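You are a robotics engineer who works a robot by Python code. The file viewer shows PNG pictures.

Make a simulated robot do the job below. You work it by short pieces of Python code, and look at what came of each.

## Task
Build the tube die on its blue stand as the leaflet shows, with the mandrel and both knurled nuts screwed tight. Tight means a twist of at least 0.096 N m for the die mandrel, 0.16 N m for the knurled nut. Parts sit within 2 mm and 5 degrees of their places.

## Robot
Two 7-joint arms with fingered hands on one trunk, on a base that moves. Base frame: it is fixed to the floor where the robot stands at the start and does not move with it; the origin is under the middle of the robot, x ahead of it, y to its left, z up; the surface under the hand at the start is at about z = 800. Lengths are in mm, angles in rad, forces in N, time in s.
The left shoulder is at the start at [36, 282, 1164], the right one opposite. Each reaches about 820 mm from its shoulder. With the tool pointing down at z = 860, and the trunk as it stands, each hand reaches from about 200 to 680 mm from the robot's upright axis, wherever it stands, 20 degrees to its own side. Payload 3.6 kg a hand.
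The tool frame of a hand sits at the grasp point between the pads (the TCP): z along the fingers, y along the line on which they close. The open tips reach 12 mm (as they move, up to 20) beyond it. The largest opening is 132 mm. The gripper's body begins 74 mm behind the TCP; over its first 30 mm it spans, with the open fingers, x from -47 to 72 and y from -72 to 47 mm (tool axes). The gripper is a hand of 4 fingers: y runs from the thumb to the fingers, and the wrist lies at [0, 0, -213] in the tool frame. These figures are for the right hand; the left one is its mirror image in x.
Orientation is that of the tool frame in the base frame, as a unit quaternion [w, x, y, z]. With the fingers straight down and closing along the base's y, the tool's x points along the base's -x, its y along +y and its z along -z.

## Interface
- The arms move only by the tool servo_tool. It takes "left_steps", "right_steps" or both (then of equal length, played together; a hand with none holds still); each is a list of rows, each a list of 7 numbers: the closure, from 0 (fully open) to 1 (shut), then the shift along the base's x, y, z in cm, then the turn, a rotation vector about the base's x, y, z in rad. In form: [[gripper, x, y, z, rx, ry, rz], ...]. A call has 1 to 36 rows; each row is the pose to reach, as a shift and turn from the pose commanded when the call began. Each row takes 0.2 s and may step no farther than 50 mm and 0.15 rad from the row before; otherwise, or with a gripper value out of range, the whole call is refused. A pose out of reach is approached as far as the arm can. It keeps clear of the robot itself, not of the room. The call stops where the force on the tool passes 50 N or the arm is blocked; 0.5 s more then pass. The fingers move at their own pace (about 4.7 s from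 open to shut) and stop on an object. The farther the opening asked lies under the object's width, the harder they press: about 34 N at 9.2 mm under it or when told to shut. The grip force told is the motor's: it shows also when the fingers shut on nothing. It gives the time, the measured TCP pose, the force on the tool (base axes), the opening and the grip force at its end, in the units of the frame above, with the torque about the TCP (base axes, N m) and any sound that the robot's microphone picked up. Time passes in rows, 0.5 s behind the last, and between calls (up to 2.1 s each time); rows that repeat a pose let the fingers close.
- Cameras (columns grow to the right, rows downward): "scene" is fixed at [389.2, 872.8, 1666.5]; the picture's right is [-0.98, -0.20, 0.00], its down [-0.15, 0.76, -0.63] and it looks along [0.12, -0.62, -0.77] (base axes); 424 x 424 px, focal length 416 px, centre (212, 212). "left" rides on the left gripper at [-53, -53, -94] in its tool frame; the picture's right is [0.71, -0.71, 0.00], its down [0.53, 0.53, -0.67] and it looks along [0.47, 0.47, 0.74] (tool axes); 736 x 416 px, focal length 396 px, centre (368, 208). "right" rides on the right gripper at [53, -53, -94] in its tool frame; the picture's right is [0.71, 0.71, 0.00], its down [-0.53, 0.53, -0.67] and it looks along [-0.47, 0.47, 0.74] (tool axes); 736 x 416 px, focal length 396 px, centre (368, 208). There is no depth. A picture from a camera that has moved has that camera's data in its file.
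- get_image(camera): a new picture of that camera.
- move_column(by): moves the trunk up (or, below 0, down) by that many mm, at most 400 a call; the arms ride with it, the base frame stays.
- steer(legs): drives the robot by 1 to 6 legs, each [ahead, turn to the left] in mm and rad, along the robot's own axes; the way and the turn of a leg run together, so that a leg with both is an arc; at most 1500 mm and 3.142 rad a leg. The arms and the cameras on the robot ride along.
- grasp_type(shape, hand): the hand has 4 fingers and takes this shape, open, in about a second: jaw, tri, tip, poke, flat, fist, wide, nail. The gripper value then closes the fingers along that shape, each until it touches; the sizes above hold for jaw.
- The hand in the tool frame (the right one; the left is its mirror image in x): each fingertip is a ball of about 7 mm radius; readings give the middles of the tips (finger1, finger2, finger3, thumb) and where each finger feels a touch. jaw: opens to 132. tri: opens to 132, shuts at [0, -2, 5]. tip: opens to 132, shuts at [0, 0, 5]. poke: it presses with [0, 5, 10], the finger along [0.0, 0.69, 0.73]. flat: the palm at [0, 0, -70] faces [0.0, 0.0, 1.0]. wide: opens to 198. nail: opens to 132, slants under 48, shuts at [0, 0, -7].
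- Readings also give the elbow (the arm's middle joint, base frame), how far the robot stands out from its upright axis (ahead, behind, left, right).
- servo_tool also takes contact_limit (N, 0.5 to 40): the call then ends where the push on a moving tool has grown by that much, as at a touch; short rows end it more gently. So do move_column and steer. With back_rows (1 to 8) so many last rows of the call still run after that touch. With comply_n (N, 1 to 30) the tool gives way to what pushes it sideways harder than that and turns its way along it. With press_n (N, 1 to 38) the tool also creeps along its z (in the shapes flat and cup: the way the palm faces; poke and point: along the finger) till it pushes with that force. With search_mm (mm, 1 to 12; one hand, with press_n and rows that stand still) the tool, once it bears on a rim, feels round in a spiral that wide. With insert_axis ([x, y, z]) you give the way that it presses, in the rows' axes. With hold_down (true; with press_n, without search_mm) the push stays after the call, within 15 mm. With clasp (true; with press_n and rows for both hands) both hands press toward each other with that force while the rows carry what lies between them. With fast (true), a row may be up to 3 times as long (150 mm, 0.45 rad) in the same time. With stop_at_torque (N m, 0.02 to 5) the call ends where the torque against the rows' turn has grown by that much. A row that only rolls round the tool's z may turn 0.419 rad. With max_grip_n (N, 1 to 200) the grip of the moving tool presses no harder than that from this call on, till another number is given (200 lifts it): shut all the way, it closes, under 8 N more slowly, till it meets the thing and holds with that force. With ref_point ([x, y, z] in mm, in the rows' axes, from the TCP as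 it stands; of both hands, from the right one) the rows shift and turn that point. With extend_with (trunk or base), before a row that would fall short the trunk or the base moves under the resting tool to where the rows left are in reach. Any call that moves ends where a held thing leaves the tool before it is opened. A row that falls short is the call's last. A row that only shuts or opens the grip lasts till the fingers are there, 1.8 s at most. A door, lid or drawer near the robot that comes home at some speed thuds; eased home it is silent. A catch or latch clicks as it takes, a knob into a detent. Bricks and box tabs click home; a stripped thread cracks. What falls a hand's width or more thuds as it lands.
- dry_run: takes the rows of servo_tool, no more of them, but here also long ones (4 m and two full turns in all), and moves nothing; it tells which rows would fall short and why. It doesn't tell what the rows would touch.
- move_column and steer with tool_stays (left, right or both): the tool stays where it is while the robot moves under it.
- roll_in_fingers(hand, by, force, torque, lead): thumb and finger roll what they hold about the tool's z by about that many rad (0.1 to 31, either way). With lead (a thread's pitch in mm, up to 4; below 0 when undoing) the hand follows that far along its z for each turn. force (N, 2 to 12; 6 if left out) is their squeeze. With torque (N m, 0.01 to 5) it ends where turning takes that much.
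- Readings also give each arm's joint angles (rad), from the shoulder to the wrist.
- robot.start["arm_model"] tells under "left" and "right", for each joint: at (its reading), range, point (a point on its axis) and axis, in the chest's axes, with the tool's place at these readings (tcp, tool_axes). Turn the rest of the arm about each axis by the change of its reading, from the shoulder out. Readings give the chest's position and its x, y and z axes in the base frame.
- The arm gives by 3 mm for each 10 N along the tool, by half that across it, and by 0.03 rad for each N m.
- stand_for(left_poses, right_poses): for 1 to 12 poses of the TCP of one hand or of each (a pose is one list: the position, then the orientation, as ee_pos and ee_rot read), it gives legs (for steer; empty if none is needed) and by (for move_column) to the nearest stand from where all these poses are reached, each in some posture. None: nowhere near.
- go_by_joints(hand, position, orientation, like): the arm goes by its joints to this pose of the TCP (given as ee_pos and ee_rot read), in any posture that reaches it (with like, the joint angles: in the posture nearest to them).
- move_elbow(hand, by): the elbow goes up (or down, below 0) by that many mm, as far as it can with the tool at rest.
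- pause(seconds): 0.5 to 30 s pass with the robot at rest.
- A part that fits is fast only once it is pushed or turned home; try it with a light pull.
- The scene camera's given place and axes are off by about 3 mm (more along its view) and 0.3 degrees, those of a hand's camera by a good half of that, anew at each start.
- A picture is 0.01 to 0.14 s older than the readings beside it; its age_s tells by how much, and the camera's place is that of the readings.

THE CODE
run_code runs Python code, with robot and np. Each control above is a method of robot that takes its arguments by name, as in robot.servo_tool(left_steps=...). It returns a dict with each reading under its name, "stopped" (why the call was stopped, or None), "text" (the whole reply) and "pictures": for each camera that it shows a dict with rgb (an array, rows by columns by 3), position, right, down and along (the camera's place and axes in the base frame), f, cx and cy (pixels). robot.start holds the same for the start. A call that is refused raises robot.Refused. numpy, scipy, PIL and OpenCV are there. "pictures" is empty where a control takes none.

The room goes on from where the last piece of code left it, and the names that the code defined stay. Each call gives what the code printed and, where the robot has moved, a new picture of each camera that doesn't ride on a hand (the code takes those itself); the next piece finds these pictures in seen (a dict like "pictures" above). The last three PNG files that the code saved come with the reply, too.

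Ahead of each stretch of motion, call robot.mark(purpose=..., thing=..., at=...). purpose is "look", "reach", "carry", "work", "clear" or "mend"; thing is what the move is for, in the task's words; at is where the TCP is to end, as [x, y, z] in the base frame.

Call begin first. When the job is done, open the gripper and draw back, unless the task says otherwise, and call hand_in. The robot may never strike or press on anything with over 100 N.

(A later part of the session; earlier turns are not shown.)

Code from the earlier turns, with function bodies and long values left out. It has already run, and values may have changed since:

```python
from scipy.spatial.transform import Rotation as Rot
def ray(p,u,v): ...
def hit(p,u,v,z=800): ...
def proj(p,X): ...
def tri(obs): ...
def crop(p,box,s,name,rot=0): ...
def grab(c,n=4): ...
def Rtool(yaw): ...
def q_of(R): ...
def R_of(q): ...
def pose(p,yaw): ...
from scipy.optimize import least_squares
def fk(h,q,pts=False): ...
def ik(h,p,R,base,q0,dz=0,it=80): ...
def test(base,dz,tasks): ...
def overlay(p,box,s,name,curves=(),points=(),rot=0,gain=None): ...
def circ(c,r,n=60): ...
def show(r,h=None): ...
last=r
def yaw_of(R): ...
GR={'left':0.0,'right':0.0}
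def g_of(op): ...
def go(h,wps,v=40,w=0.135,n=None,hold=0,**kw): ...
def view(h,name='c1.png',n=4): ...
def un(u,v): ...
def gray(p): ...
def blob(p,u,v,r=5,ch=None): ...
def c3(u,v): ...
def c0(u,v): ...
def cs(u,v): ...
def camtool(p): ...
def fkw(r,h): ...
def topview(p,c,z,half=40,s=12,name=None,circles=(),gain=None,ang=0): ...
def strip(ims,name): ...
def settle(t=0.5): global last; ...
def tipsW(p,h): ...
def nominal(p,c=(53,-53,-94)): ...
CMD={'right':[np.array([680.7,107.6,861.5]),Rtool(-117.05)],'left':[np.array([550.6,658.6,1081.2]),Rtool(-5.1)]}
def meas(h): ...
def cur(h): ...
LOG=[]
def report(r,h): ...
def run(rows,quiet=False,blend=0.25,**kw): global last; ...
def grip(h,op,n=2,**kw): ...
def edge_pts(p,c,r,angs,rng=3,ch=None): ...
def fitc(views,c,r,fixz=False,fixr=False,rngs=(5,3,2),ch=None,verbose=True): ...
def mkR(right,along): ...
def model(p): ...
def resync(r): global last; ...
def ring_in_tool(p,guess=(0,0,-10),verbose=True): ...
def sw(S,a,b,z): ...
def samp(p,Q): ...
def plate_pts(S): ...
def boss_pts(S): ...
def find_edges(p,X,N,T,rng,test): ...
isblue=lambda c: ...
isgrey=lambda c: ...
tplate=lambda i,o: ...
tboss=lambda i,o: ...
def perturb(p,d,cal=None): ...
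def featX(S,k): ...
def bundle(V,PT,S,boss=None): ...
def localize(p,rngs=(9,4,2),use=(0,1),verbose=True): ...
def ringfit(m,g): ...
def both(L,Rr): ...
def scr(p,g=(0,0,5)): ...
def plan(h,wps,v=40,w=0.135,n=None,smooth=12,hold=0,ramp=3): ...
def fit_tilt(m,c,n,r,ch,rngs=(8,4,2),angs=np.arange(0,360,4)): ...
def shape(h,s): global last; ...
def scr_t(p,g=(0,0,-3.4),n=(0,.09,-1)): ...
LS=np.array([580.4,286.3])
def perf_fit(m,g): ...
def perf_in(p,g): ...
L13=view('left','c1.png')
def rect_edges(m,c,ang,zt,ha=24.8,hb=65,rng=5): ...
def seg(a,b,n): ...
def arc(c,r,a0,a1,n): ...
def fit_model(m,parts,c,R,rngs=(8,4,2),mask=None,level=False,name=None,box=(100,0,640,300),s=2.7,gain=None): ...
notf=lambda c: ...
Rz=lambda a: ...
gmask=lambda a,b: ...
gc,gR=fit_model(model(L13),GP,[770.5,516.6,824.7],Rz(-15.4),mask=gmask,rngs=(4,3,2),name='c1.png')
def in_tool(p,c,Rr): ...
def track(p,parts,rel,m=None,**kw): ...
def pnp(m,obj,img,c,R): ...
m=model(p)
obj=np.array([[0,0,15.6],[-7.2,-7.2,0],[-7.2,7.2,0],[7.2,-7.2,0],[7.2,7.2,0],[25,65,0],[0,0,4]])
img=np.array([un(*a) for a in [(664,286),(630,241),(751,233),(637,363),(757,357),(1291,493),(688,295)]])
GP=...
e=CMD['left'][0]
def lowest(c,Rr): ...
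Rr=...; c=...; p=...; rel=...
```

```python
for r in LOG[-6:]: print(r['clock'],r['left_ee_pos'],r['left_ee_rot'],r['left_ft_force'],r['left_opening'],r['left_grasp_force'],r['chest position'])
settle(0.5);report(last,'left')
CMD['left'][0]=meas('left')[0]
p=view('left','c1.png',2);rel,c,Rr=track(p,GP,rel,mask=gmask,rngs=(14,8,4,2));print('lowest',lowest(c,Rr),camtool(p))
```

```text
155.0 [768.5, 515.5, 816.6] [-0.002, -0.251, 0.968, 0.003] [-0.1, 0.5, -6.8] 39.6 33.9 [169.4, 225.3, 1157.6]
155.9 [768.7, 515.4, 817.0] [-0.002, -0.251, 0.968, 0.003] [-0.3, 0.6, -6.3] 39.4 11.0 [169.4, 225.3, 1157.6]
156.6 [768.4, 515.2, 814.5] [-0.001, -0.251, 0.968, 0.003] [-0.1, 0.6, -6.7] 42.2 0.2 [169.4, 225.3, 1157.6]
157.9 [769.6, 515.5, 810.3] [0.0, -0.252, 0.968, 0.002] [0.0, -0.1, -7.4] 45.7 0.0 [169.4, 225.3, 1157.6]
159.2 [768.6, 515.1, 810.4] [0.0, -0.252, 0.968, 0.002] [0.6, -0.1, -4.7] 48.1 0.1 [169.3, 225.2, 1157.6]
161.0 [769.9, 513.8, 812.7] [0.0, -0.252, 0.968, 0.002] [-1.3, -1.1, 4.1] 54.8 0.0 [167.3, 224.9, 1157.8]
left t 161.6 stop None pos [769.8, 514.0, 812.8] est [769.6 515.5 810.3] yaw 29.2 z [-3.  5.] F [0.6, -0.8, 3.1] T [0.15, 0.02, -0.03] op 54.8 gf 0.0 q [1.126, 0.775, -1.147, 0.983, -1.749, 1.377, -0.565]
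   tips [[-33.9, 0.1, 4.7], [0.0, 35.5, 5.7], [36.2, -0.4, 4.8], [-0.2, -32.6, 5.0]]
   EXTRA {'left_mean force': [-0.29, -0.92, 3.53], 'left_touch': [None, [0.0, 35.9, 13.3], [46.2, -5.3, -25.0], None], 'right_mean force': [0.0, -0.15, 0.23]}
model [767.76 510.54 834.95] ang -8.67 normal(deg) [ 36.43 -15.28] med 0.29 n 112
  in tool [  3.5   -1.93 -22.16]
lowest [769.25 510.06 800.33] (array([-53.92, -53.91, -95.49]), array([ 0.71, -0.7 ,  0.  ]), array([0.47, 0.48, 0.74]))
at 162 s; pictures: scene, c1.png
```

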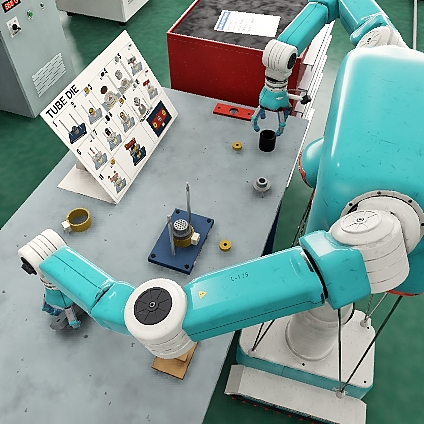

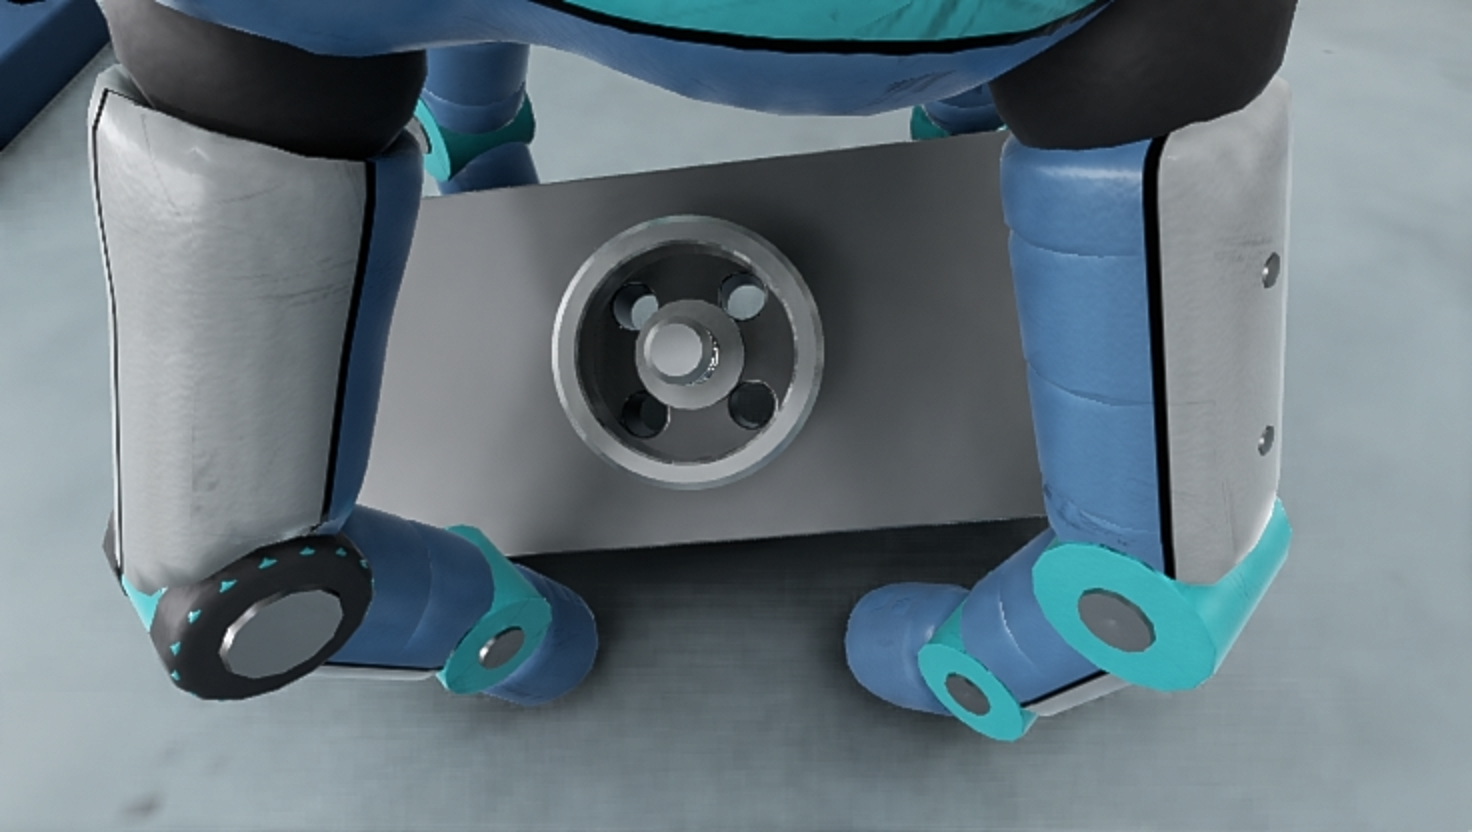

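```python
CMD['left'][0]=np.array([769.8,514.3,811.9])
robot.mark(purpose='mend',thing='grey spider plate',at=[747.5,519,815.7])
go('left',[([768,514.7,815.5],None,56),([752,518,815.7],None,72),([747.5,519,815.7],None,96)],v=[2,1.6,1.2])
p=view('left','c1.png',2)
```

```text
re-sync, err [-0.7  1.5  5.2]
left t 166.3 stop None pos [746.8, 520.5, 820.9] est [746.8 520.5 820.9] yaw 29.1 z [-3.  3.] F [-0.3, 0.8, 0.2] T [0.0, -0.02, -0.01] op 95.0 gf 0.0 q [1.093, 0.871, -1.14, 1.168, -1.747, 1.389, -0.48]
   tips [[-54.4, 0.3, 5.1], [-0.1, 54.3, 6.0], [54.4, 0.2, 6.3], [-0.1, -55.7, 5.2]]
at 166 s; pictures: scene, c1.png
```

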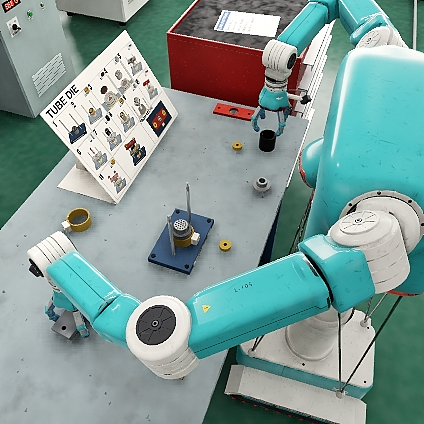

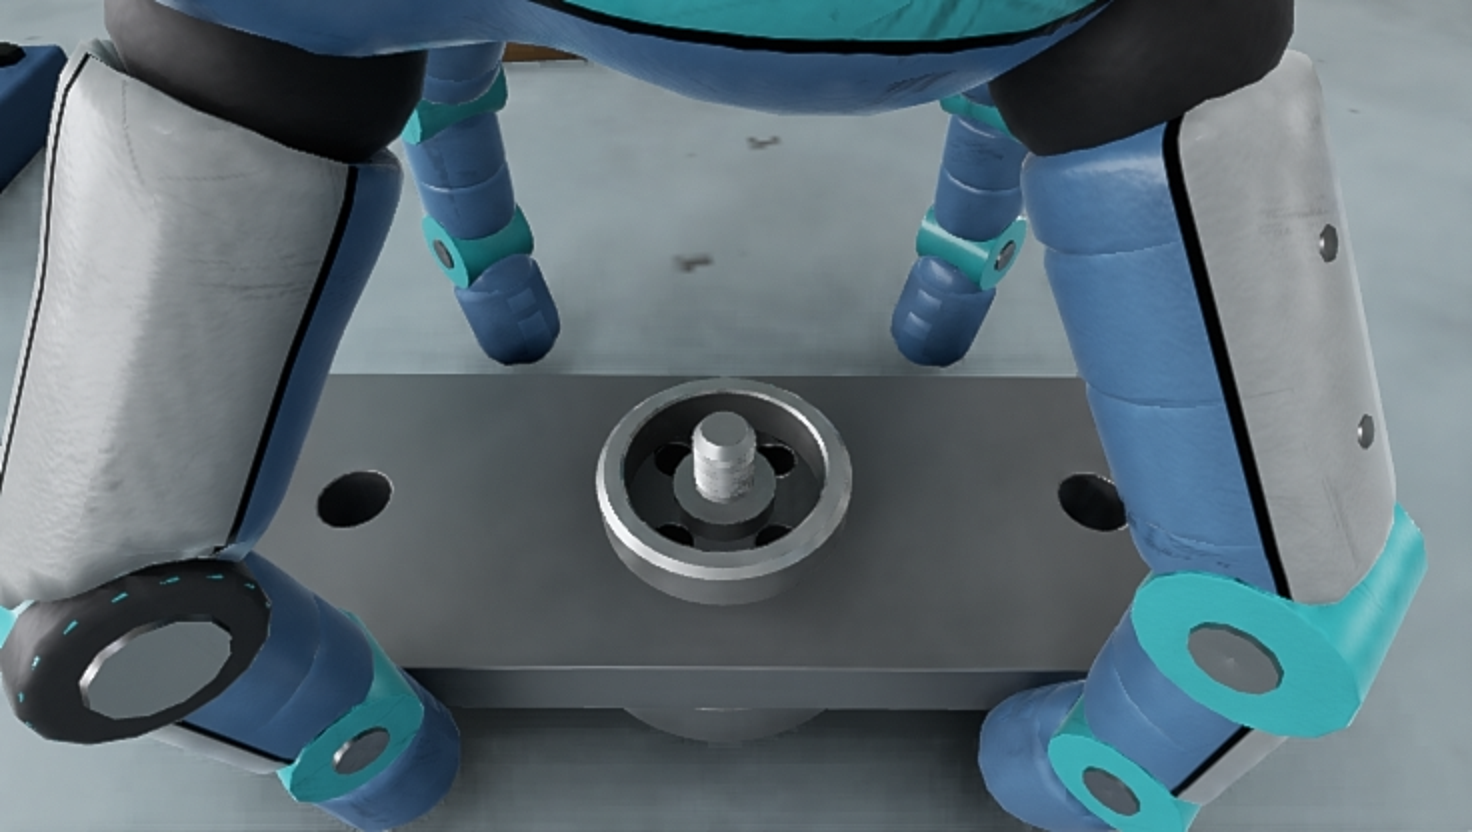

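```python
import inspect
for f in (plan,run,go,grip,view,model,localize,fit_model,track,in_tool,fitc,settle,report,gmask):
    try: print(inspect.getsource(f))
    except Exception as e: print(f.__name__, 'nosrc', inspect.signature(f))
p=view('left','L40',2)
print(last['text'][:1800] if isinstance(last,dict) else last)
```

```text
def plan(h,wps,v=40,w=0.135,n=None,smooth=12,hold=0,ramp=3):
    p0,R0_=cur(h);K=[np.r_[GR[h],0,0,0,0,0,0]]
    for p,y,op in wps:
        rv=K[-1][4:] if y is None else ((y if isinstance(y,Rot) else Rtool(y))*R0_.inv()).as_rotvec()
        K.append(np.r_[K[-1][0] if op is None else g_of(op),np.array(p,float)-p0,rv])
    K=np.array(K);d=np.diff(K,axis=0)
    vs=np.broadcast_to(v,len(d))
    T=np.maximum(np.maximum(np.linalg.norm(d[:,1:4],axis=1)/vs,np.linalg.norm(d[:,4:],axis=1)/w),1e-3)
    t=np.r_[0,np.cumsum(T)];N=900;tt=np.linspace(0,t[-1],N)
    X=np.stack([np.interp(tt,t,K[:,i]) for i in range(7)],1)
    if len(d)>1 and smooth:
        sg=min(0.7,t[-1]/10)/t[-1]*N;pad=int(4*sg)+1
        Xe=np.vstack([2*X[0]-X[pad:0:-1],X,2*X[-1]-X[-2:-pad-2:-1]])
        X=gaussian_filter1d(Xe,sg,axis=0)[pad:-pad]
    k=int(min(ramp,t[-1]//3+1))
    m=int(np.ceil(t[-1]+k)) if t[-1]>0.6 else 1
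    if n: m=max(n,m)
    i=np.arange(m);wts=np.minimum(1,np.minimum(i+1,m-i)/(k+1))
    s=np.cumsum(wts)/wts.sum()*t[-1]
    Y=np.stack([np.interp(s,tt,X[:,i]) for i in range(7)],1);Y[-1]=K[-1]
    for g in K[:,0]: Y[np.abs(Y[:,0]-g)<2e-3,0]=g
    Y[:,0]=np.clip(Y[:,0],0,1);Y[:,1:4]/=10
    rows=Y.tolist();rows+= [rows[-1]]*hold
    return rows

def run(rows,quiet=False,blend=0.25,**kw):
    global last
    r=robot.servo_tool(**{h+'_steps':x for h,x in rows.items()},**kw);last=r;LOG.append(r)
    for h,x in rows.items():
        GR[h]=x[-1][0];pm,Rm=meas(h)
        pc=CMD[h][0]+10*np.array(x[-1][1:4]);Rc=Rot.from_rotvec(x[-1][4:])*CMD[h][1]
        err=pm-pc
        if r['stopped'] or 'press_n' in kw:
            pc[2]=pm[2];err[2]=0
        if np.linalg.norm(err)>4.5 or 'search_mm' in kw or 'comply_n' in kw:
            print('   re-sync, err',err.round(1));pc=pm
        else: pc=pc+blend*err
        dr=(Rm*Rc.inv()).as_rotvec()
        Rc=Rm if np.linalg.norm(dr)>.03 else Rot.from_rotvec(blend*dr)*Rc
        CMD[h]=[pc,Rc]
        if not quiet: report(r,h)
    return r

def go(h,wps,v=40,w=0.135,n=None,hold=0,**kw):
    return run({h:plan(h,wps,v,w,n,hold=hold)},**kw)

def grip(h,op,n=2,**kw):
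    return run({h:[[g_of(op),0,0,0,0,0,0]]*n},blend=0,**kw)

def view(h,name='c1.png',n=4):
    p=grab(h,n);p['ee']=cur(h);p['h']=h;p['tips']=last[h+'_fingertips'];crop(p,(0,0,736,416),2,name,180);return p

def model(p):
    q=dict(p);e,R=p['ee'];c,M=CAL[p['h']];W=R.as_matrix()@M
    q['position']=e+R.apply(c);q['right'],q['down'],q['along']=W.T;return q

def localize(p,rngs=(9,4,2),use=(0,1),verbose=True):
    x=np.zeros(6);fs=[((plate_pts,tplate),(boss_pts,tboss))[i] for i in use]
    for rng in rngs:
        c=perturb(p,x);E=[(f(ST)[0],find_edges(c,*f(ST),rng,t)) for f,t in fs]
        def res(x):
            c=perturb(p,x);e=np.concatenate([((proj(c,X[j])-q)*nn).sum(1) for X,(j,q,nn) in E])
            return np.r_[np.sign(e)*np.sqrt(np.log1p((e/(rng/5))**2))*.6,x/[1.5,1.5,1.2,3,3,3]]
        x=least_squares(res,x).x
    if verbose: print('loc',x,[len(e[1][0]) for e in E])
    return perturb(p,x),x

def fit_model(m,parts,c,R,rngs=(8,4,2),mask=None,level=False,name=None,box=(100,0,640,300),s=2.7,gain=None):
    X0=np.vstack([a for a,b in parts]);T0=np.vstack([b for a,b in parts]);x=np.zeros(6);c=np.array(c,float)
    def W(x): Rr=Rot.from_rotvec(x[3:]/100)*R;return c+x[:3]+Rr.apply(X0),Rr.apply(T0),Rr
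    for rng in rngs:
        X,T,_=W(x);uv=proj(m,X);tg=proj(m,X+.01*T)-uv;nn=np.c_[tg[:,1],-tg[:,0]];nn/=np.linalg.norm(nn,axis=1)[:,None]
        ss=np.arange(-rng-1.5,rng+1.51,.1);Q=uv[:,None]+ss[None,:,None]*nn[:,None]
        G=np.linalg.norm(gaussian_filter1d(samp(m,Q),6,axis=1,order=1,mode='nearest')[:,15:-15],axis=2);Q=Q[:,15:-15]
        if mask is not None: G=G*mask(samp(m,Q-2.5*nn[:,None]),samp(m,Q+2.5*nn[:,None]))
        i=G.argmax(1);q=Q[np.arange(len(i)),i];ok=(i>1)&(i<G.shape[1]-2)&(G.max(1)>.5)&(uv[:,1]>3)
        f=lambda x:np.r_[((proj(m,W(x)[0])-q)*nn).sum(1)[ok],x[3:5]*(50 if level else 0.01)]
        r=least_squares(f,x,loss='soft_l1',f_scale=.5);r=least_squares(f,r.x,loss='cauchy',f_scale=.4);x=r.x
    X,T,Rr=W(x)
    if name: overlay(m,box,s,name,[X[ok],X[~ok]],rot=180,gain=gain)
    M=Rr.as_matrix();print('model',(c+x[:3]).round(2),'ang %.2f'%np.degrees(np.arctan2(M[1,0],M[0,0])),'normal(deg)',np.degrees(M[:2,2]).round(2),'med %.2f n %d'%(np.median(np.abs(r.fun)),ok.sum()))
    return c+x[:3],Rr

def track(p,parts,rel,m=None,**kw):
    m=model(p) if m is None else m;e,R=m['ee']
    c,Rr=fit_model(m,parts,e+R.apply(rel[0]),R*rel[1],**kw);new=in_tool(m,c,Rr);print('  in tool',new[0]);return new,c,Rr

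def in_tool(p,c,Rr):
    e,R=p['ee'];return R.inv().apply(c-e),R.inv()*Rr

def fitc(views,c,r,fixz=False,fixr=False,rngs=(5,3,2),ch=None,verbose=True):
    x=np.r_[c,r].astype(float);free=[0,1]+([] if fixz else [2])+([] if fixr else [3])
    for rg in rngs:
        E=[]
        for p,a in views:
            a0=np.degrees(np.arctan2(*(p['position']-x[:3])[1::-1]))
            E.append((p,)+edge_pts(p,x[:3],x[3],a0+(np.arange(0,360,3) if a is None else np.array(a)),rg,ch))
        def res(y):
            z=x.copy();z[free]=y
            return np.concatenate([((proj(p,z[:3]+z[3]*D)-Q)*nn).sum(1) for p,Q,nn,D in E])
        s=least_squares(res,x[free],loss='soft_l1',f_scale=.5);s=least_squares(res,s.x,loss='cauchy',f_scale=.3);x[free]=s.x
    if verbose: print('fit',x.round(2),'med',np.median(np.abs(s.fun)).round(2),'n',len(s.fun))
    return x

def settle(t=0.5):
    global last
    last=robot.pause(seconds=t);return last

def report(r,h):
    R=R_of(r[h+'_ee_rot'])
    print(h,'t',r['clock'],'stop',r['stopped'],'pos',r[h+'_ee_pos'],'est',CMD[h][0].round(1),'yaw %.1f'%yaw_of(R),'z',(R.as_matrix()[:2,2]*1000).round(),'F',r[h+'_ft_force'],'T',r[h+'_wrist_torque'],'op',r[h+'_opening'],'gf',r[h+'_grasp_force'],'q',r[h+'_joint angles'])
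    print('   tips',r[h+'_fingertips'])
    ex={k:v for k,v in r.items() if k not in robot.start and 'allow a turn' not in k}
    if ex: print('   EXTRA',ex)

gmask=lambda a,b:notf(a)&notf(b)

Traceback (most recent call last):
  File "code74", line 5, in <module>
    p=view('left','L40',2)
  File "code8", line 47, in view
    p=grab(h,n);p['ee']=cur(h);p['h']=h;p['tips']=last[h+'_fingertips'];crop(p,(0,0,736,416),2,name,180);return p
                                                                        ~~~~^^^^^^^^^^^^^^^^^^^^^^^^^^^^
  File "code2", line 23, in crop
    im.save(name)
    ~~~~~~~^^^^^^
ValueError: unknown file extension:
at 166 s; pictures: none, as the robot has not moved
```

```python
p=view('left','L40.png',3)
m=model(p)
cG,RG=fit_model(m,GP,[757,518,824.7],Rz(-15.5),mask=gmask,rngs=(14,8,4,2),name='o.png')
print(last['text'][:1800])
print(CMD)
```

```text
model [756.12 518.08 825.36] ang -15.92 normal(deg) [-0.47  0.26] med 0.36 n 165
clock: 166.3
left_ee_pos: [746.8, 520.5, 820.9]
left_ee_rot: [-0.001, -0.251, 0.968, 0.002]
left_ft_force: [-0.3, 0.8, 0.2]
left_wrist_torque: [0.0, -0.02, -0.01]
left_opening: 95.0
left_grasp_force: 0.0
left_shape: jaw
left_fingertips: [[-54.4, 0.3, 5.1], [-0.1, 54.3, 6.0], [54.4, 0.2, 6.3], [-0.1, -55.7, 5.2]]
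left_joint angles: [1.093, 0.871, -1.14, 1.168, -1.747, 1.389, -0.48]
left_elbow: [495.9, 651.3, 1093.3]
right_ee_pos: [407.3, -118.4, 886.1]
right_ee_rot: [-0.001, 0.458, 0.889, 0.002]
right_ft_force: [-0.7, 0.1, 0.1]
right_wrist_torque: [0.0, -0.01, 0.06]
right_opening: 70.5
right_grasp_force: 0.1
right_shape: jaw
right_fingertips: [[42.5, 0.1, 4.5], [-0.1, 41.9, 5.5], [-42.8, 0.1, 5.2], [0.0, -41.8, 4.8]]
right_joint angles: [0.799, 1.494, -1.03, 2.503, 1.34, -1.37, 0.506]
right_elbow: [257.6, -360.1, 1159.6]
left joints allow a turn about the tool's z of: [2.443, -3.491]
trunk travel left (down, up): [-435.0, 241.0]
robot x, y, heading: [165.6, 225.2, -0.096]
stands out: [660.0, 252.0, 519.0, 639.0]
chest position: [167.7, 225.2, 1157.8]
chest axes: [[0.9955, -0.0912, -0.0261], [0.0912, 0.9958, 0.0], [0.026, -0.0024, 0.9997]]
{'right': [array([ 406.9 , -116.6 ,  885.38]), Rotation.from_matrix(array([[-0.58,  0.81,  0.  ],
                            [ 0.81,  0.58,  0.  ],
                            [ 0.  ,  0.  , -1.  ]]))], 'left': [array([746.8, 520.5, 820.9]), Rotation.from_matrix(array([[-0.87, -0.49, -0.  ],
                            [-0.49,  0.87,  0.  ],
                            [ 0.  ,  0.  , -1.  ]]))]}
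at 166 s; pictures: L40.png, o.png
```

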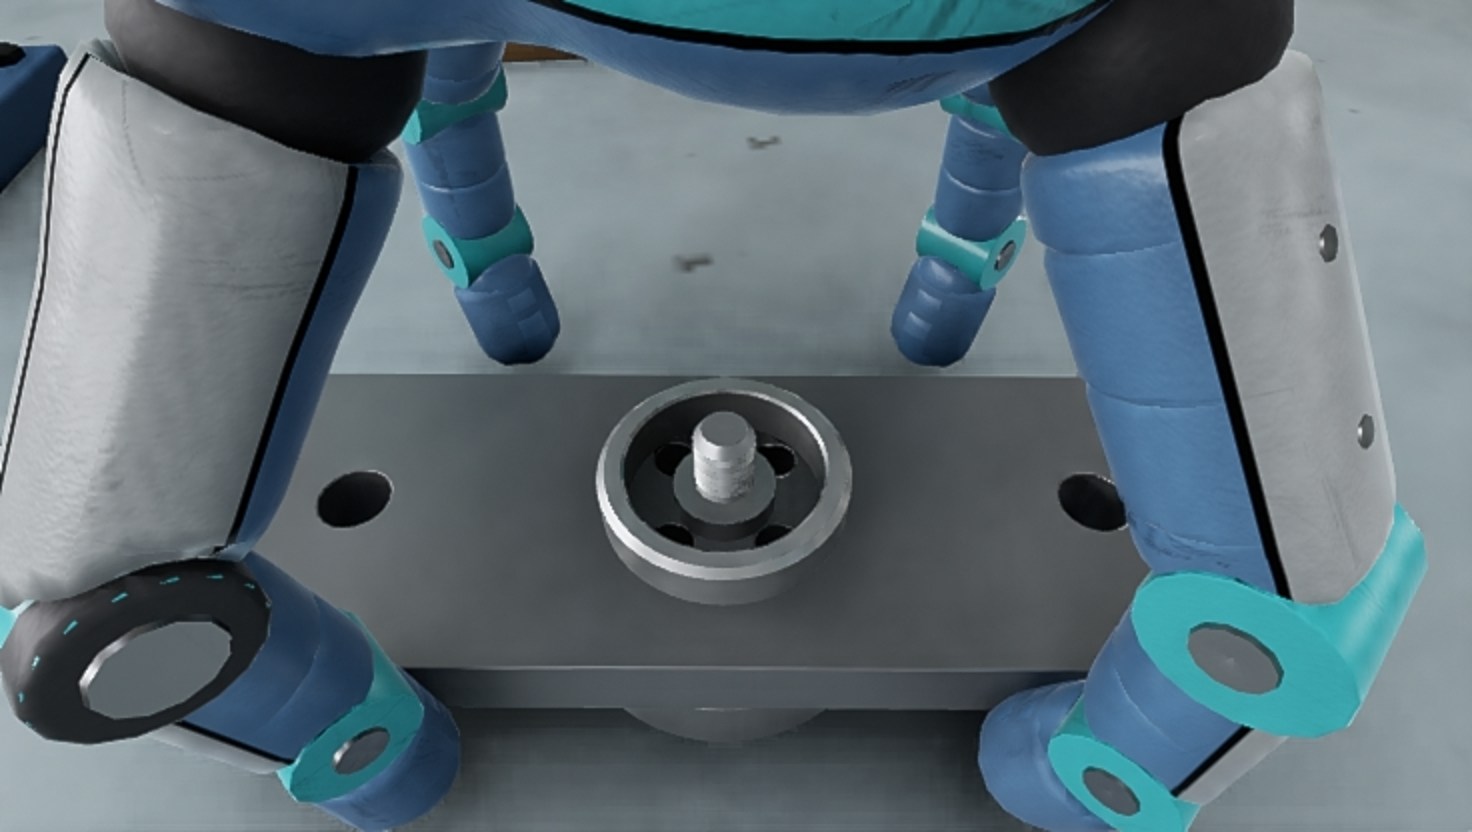

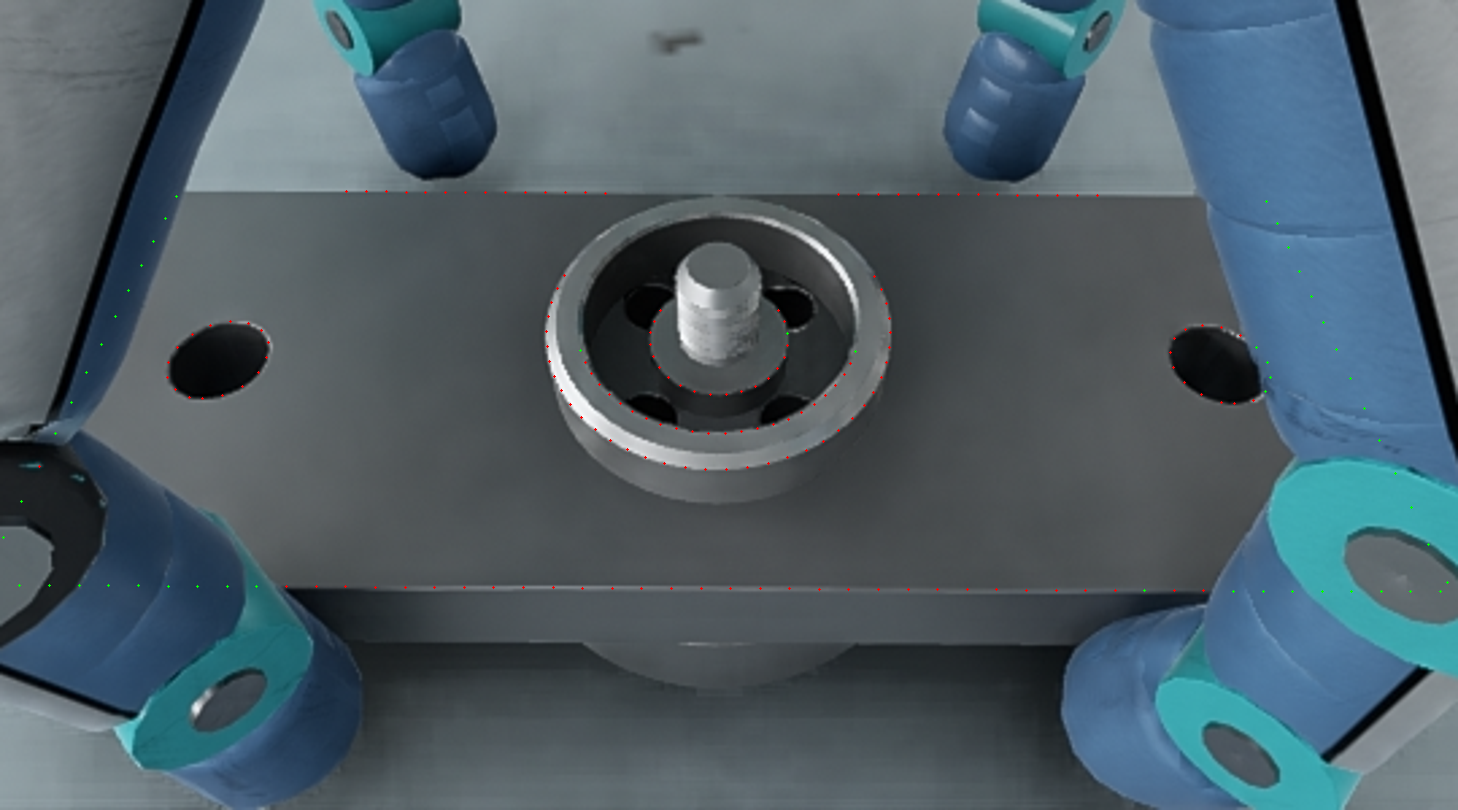

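```python
robot.mark(purpose='mend',thing='grey spider plate',at=[756.1,518.1,816])
r=go('left',[((756.1,518.1,816),29.1,78)],v=6,hold=1,contact_limit=6)
print([ (k,v) for k,v in r.items() if 'touch' in k])
p=view('left','L41.png',3)
cG,RG=fit_model(model(p),GP,cG,RG,mask=gmask,rngs=(8,4,2))
print(in_tool(p,cG,RG)[0])
```

```text
left t 167.8 stop stopped in row 4 (left hand): the force on the tool changed by as much as was asked; the commanded pose now lies on the row's line, as far along as the tool got pos [755.5, 517.3, 819.0] est [756.  517.9 819. ] yaw 29.1 z [-4.  7.] F [-2.7, -0.9, 2.5] T [0.07, 0.03, 0.02] op 71.2 gf 8.6 q [1.107, 0.84, -1.143, 1.107, -1.747, 1.389, -0.506]
   tips [[-41.7, -0.1, 5.1], [-0.2, 40.9, 5.0], [41.2, 0.3, 4.8], [0.6, -42.3, 5.1]]
   EXTRA {'left_touch': [[-39.0, 3.5, 5.1], [-3.4, 38.2, 5.1], [38.0, -3.3, 5.0], [2.7, -40.8, 4.8]], 'stopped in row 4 (left hand)': "the force on the tool changed by as much as was asked; the commanded pose now lies on the row's line, as far along as the tool got"}
[('left_touch', [[-39.0, 3.5, 5.1], [-3.4, 38.2, 5.1], [38.0, -3.3, 5.0], [2.7, -40.8, 4.8]])]
model [756.58 517.84 823.62] ang -12.84 normal(deg) [-6.77  2.29] med 0.46 n 68
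[-0.52 -0.35 -4.62]
at 168 s; pictures: scene, L41.png
```

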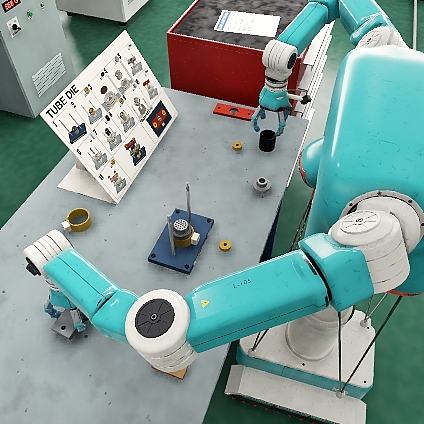

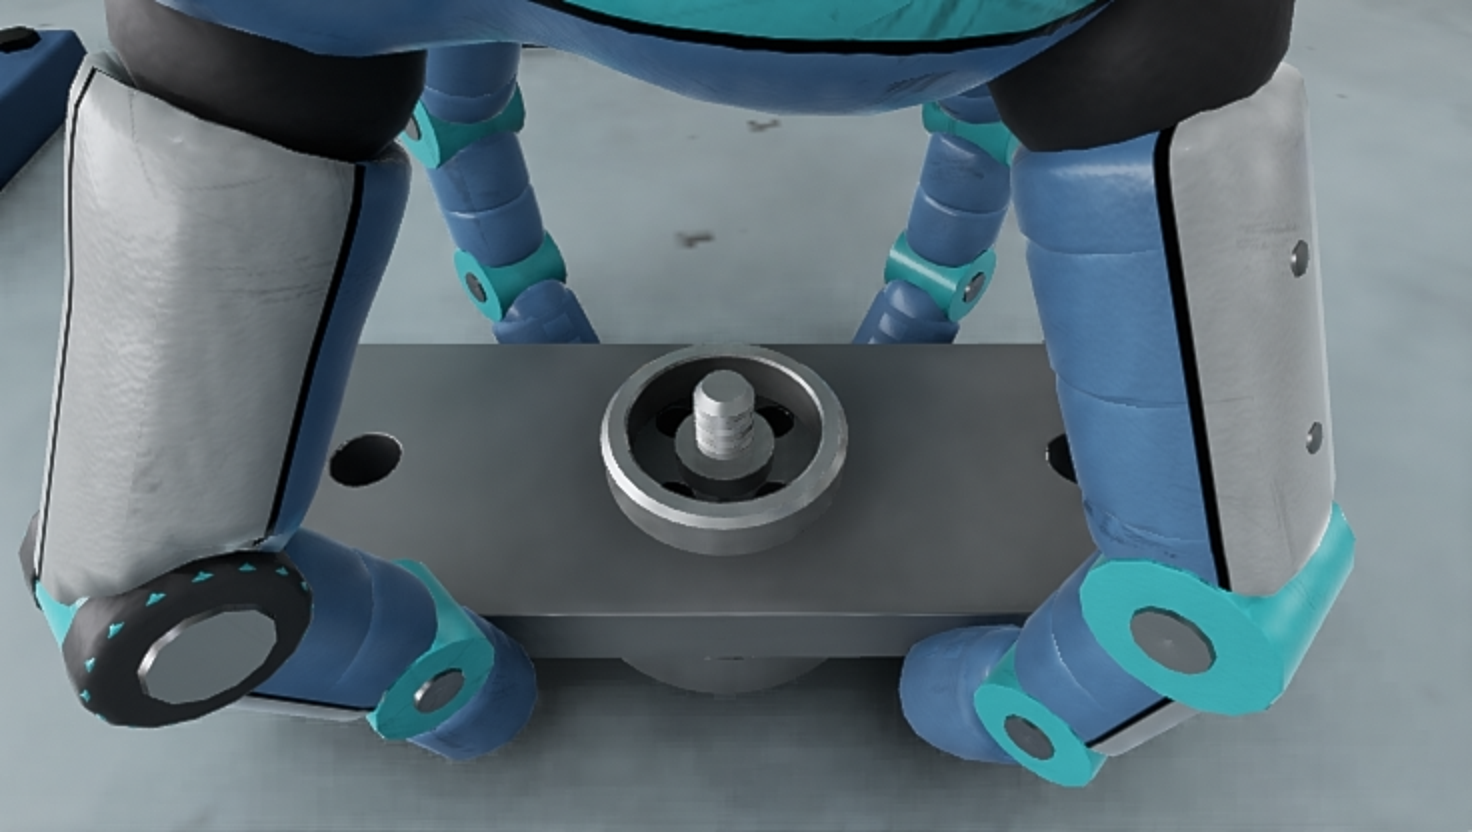

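```python
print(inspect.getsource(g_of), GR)
cG,RG=fit_model(model(p),GP,[756.1,518.1,825],Rz(-15.9),mask=gmask,rngs=(16,10,6,3,2),name='o.png')
print(in_tool(p,cG,RG)[0])
for r_ in LOG[-14:]:
    print(r_['clock'],r_['left_ee_pos'],r_['left_opening'],r_['left_grasp_force'],r_['left_ft_force'],r_.get('left_touch'))
```

```text
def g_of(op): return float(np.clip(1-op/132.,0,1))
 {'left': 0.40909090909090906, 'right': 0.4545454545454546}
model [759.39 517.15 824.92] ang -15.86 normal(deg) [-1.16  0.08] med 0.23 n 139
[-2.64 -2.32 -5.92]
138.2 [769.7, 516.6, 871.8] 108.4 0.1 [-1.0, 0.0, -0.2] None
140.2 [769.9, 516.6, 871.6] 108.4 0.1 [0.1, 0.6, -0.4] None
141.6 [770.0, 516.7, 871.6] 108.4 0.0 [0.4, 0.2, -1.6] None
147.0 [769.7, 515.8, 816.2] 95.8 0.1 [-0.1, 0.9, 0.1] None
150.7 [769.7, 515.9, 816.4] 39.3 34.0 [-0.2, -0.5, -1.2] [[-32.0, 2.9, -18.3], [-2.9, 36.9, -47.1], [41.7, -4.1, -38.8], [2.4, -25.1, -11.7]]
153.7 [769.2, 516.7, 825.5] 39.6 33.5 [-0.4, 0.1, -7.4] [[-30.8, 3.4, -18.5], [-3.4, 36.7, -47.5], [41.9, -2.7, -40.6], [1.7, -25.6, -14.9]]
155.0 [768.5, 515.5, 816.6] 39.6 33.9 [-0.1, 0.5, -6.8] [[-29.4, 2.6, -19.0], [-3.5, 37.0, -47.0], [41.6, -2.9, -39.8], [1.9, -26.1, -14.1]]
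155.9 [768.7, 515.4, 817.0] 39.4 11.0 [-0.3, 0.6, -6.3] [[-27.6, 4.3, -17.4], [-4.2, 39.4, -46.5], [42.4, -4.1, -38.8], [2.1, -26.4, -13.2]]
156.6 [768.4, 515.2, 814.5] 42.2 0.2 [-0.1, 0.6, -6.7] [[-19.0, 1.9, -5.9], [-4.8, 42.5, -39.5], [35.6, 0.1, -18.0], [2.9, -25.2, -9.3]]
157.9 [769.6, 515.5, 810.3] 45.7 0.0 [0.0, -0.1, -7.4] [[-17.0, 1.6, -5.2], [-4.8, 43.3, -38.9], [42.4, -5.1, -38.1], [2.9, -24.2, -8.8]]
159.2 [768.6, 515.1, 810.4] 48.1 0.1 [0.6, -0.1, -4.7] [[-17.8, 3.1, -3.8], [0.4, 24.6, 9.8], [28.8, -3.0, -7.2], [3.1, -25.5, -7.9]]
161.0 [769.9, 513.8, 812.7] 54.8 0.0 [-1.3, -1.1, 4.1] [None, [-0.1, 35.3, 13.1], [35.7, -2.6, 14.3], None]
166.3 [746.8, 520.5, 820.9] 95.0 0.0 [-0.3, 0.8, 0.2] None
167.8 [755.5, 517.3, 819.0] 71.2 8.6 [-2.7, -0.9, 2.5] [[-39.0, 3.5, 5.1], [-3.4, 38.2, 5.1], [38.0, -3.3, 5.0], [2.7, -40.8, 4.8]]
at 168 s; pictures: o.png
```

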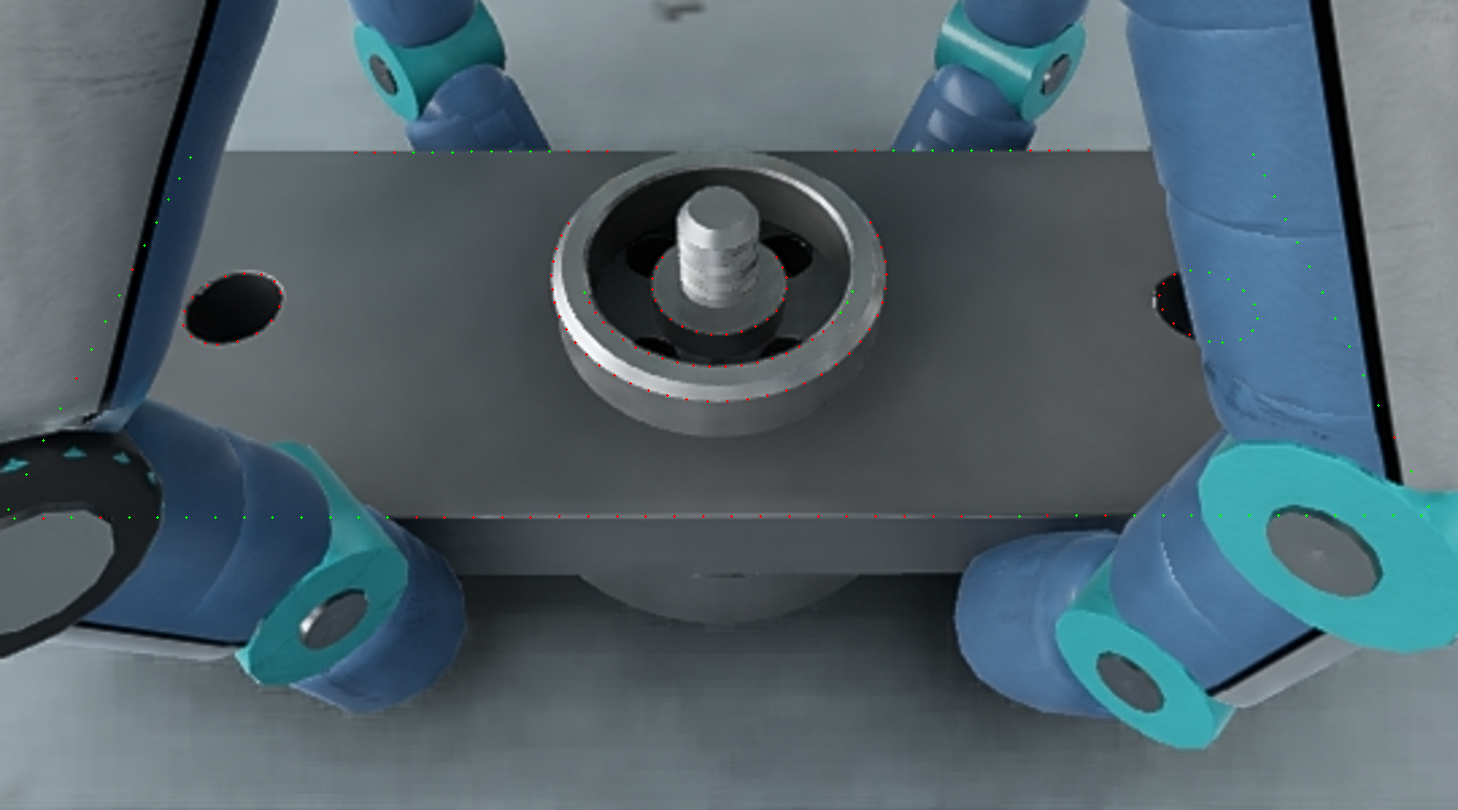

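```python
robot.mark(purpose='reach',thing='grey spider plate',at=[756,518,822.5])
r=go('left',[((756,517.9,822.5),None,None)],v=2,hold=0,max_grip_n=1.5)
print(r.get('left_touch'))
p=view('left','L42.png',3)
cG,RG=fit_model(model(p),GP,cG,RG,mask=gmask,rngs=(16,10,6,3,2))
relG=in_tool(p,cG,RG);print(relG[0])
```

```text
left t 168.9 stop stopped in row 3 (left hand): the held thing left the tool; the commanded pose is now the measured one pos [754.7, 518.1, 823.0] est [755.7 518.  823. ] yaw 29.2 z [-3.  5.] F [0.3, 1.2, 0.3] T [-0.04, -0.01, 0.01] op 77.3 gf 0.1 q [1.108, 0.845, -1.141, 1.114, -1.744, 1.393, -0.504]
   tips [[-46.3, 0.6, 4.2], [0.6, 46.3, 5.7], [45.2, 0.5, 4.6], [-0.6, -44.8, 4.5]]
   EXTRA {'stopped in row 3 (left hand)': 'the held thing left the tool; the commanded pose is now the measured one'}
None
model [758.36 517.42 826.13] ang -15.64 normal(deg) [-0.58  0.19] med 0.30 n 148
[-2.08 -1.76 -3.14]
at 169 s; pictures: scene, L42.png
```

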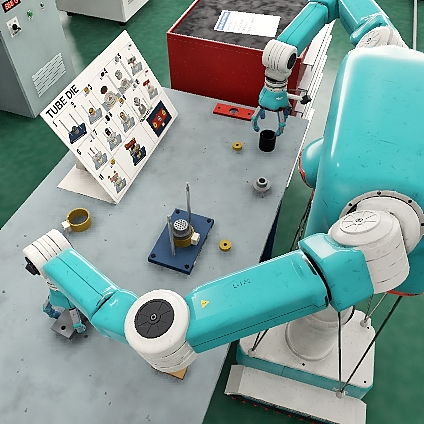

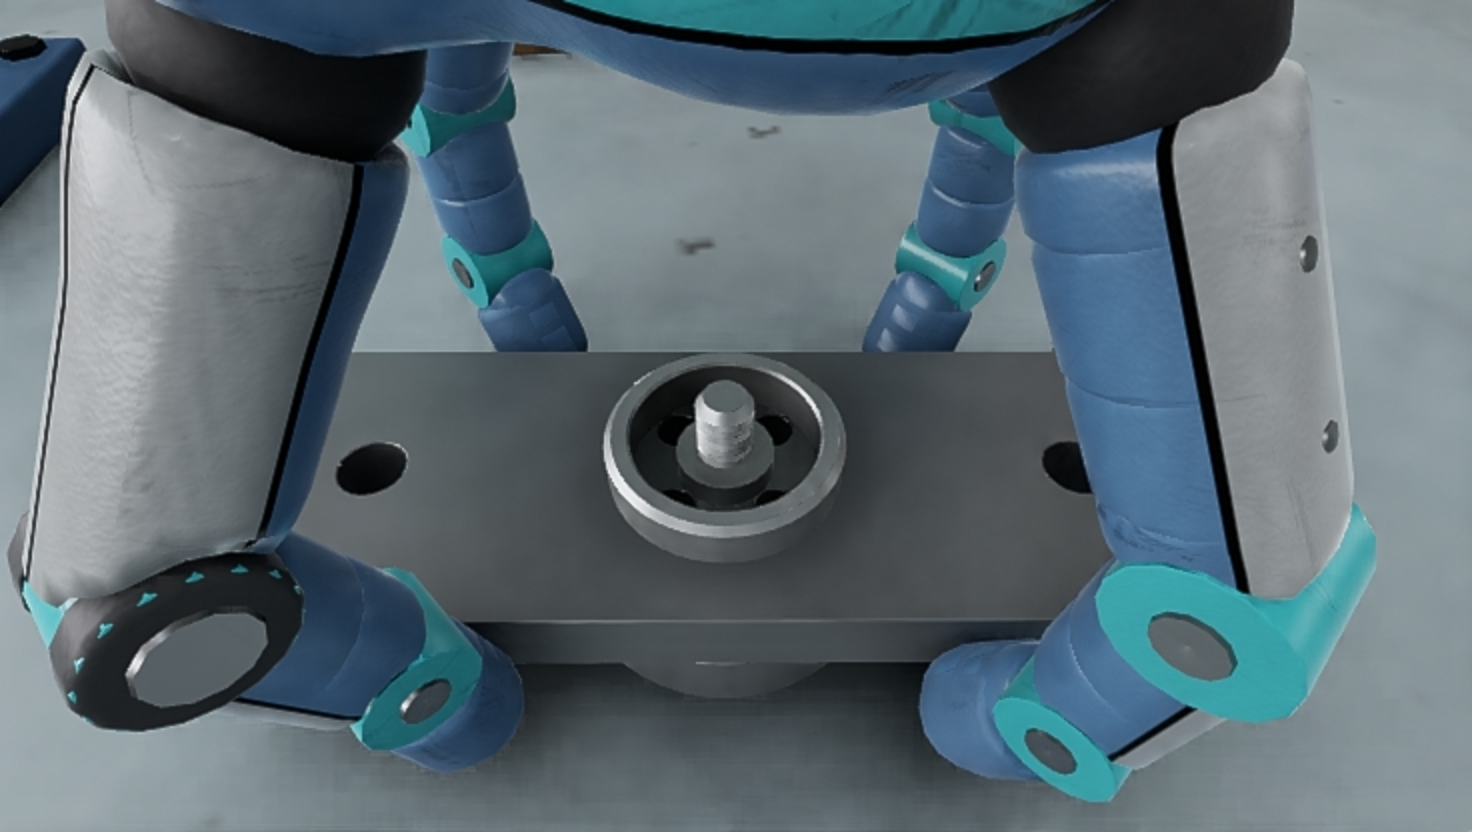

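```python
r=grip('left',0,n=2,max_grip_n=24)
p=view('left','L43.png',3)
cG,RG=fit_model(model(p),GP,cG,RG,mask=gmask,rngs=(16,10,6,3,2))
relG=in_tool(p,cG,RG);print(relG[0])
```

```text
left t 170.0 stop None pos [753.3, 518.9, 821.3] est [755.7 518.  823. ] yaw 29.3 z [-3.  5.] F [0.5, 0.0, -0.3] T [-0.02, -0.02, 0.01] op 67.2 gf 23.9 q [1.107, 0.843, -1.141, 1.114, -1.745, 1.391, -0.504]
   tips [[-40.4, -0.1, 5.1], [0.3, 40.2, 4.4], [40.3, 0.0, 5.8], [-0.2, -41.2, 4.6]]
   EXTRA {'left_mean force': [0.53, -0.08, 0.29], 'left_touch': [[-37.9, 1.7, 5.9], [-2.3, 38.1, 4.8], [37.6, -1.8, 4.5], [2.3, -37.9, 4.7]], 'right_mean force': [-0.07, -0.09, 0.04]}
model [758.27 517.22 826.96] ang -15.69 normal(deg) [-0.49  0.16] med 0.30 n 140
[-1.91 -1.89 -3.97]
at 170 s; pictures: scene, L43.png
```

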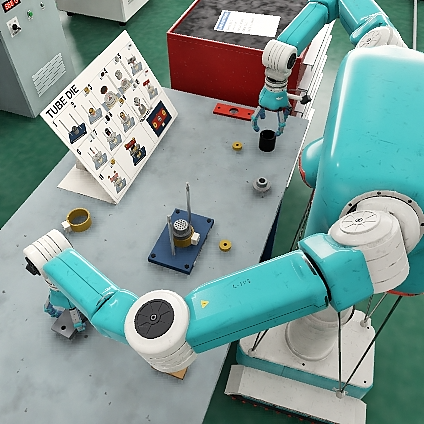

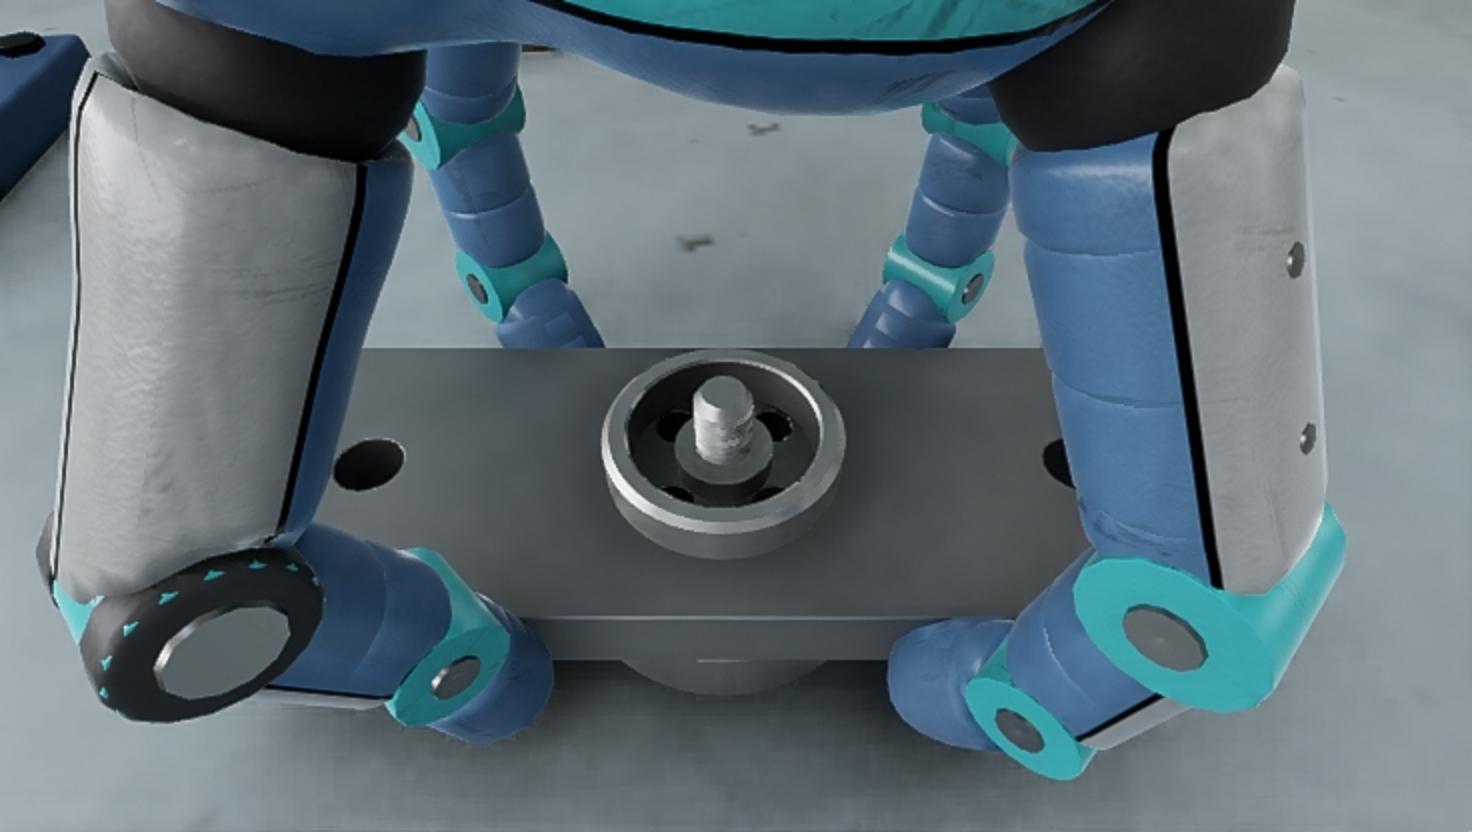

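```python
CMD['left'][0]=np.array([754.8,518.3,822.2])
robot.mark(purpose='carry',thing='grey spider plate',at=[580.4,286.3,1000])
r=go('left',[((754.8,518.3,842),None,None)],v=6)
p=view('left','L44.png',3)
relG,cG,RG=track(p,GP,relG,mask=gmask,rngs=(12,6,3,2))
```

```text
left t 171.5 stop None pos [754.3, 518.0, 842.4] est [754.7 518.2 842.1] yaw 29.1 z [-5.  5.] F [-0.6, -0.3, -6.7] T [-0.03, 0.04, -0.04] op 67.2 gf 23.9 q [1.131, 0.873, -1.133, 1.154, -1.73, 1.428, -0.487]
   tips [[-40.4, -0.1, 5.1], [0.3, 40.2, 4.4], [40.3, 0.0, 5.8], [-0.2, -41.2, 4.6]]
   EXTRA {'left_touch': [[-38.0, 1.6, 5.7], [-2.2, 37.9, 4.8], [37.1, -2.4, 4.5], [1.5, -38.1, 5.2]]}
model [757.27 517.49 845.77] ang -15.59 normal(deg) [-0.71  0.27] med 0.22 n 141
  in tool [-1.91 -1.89 -3.68]
at 172 s; pictures: scene, L44.png
```

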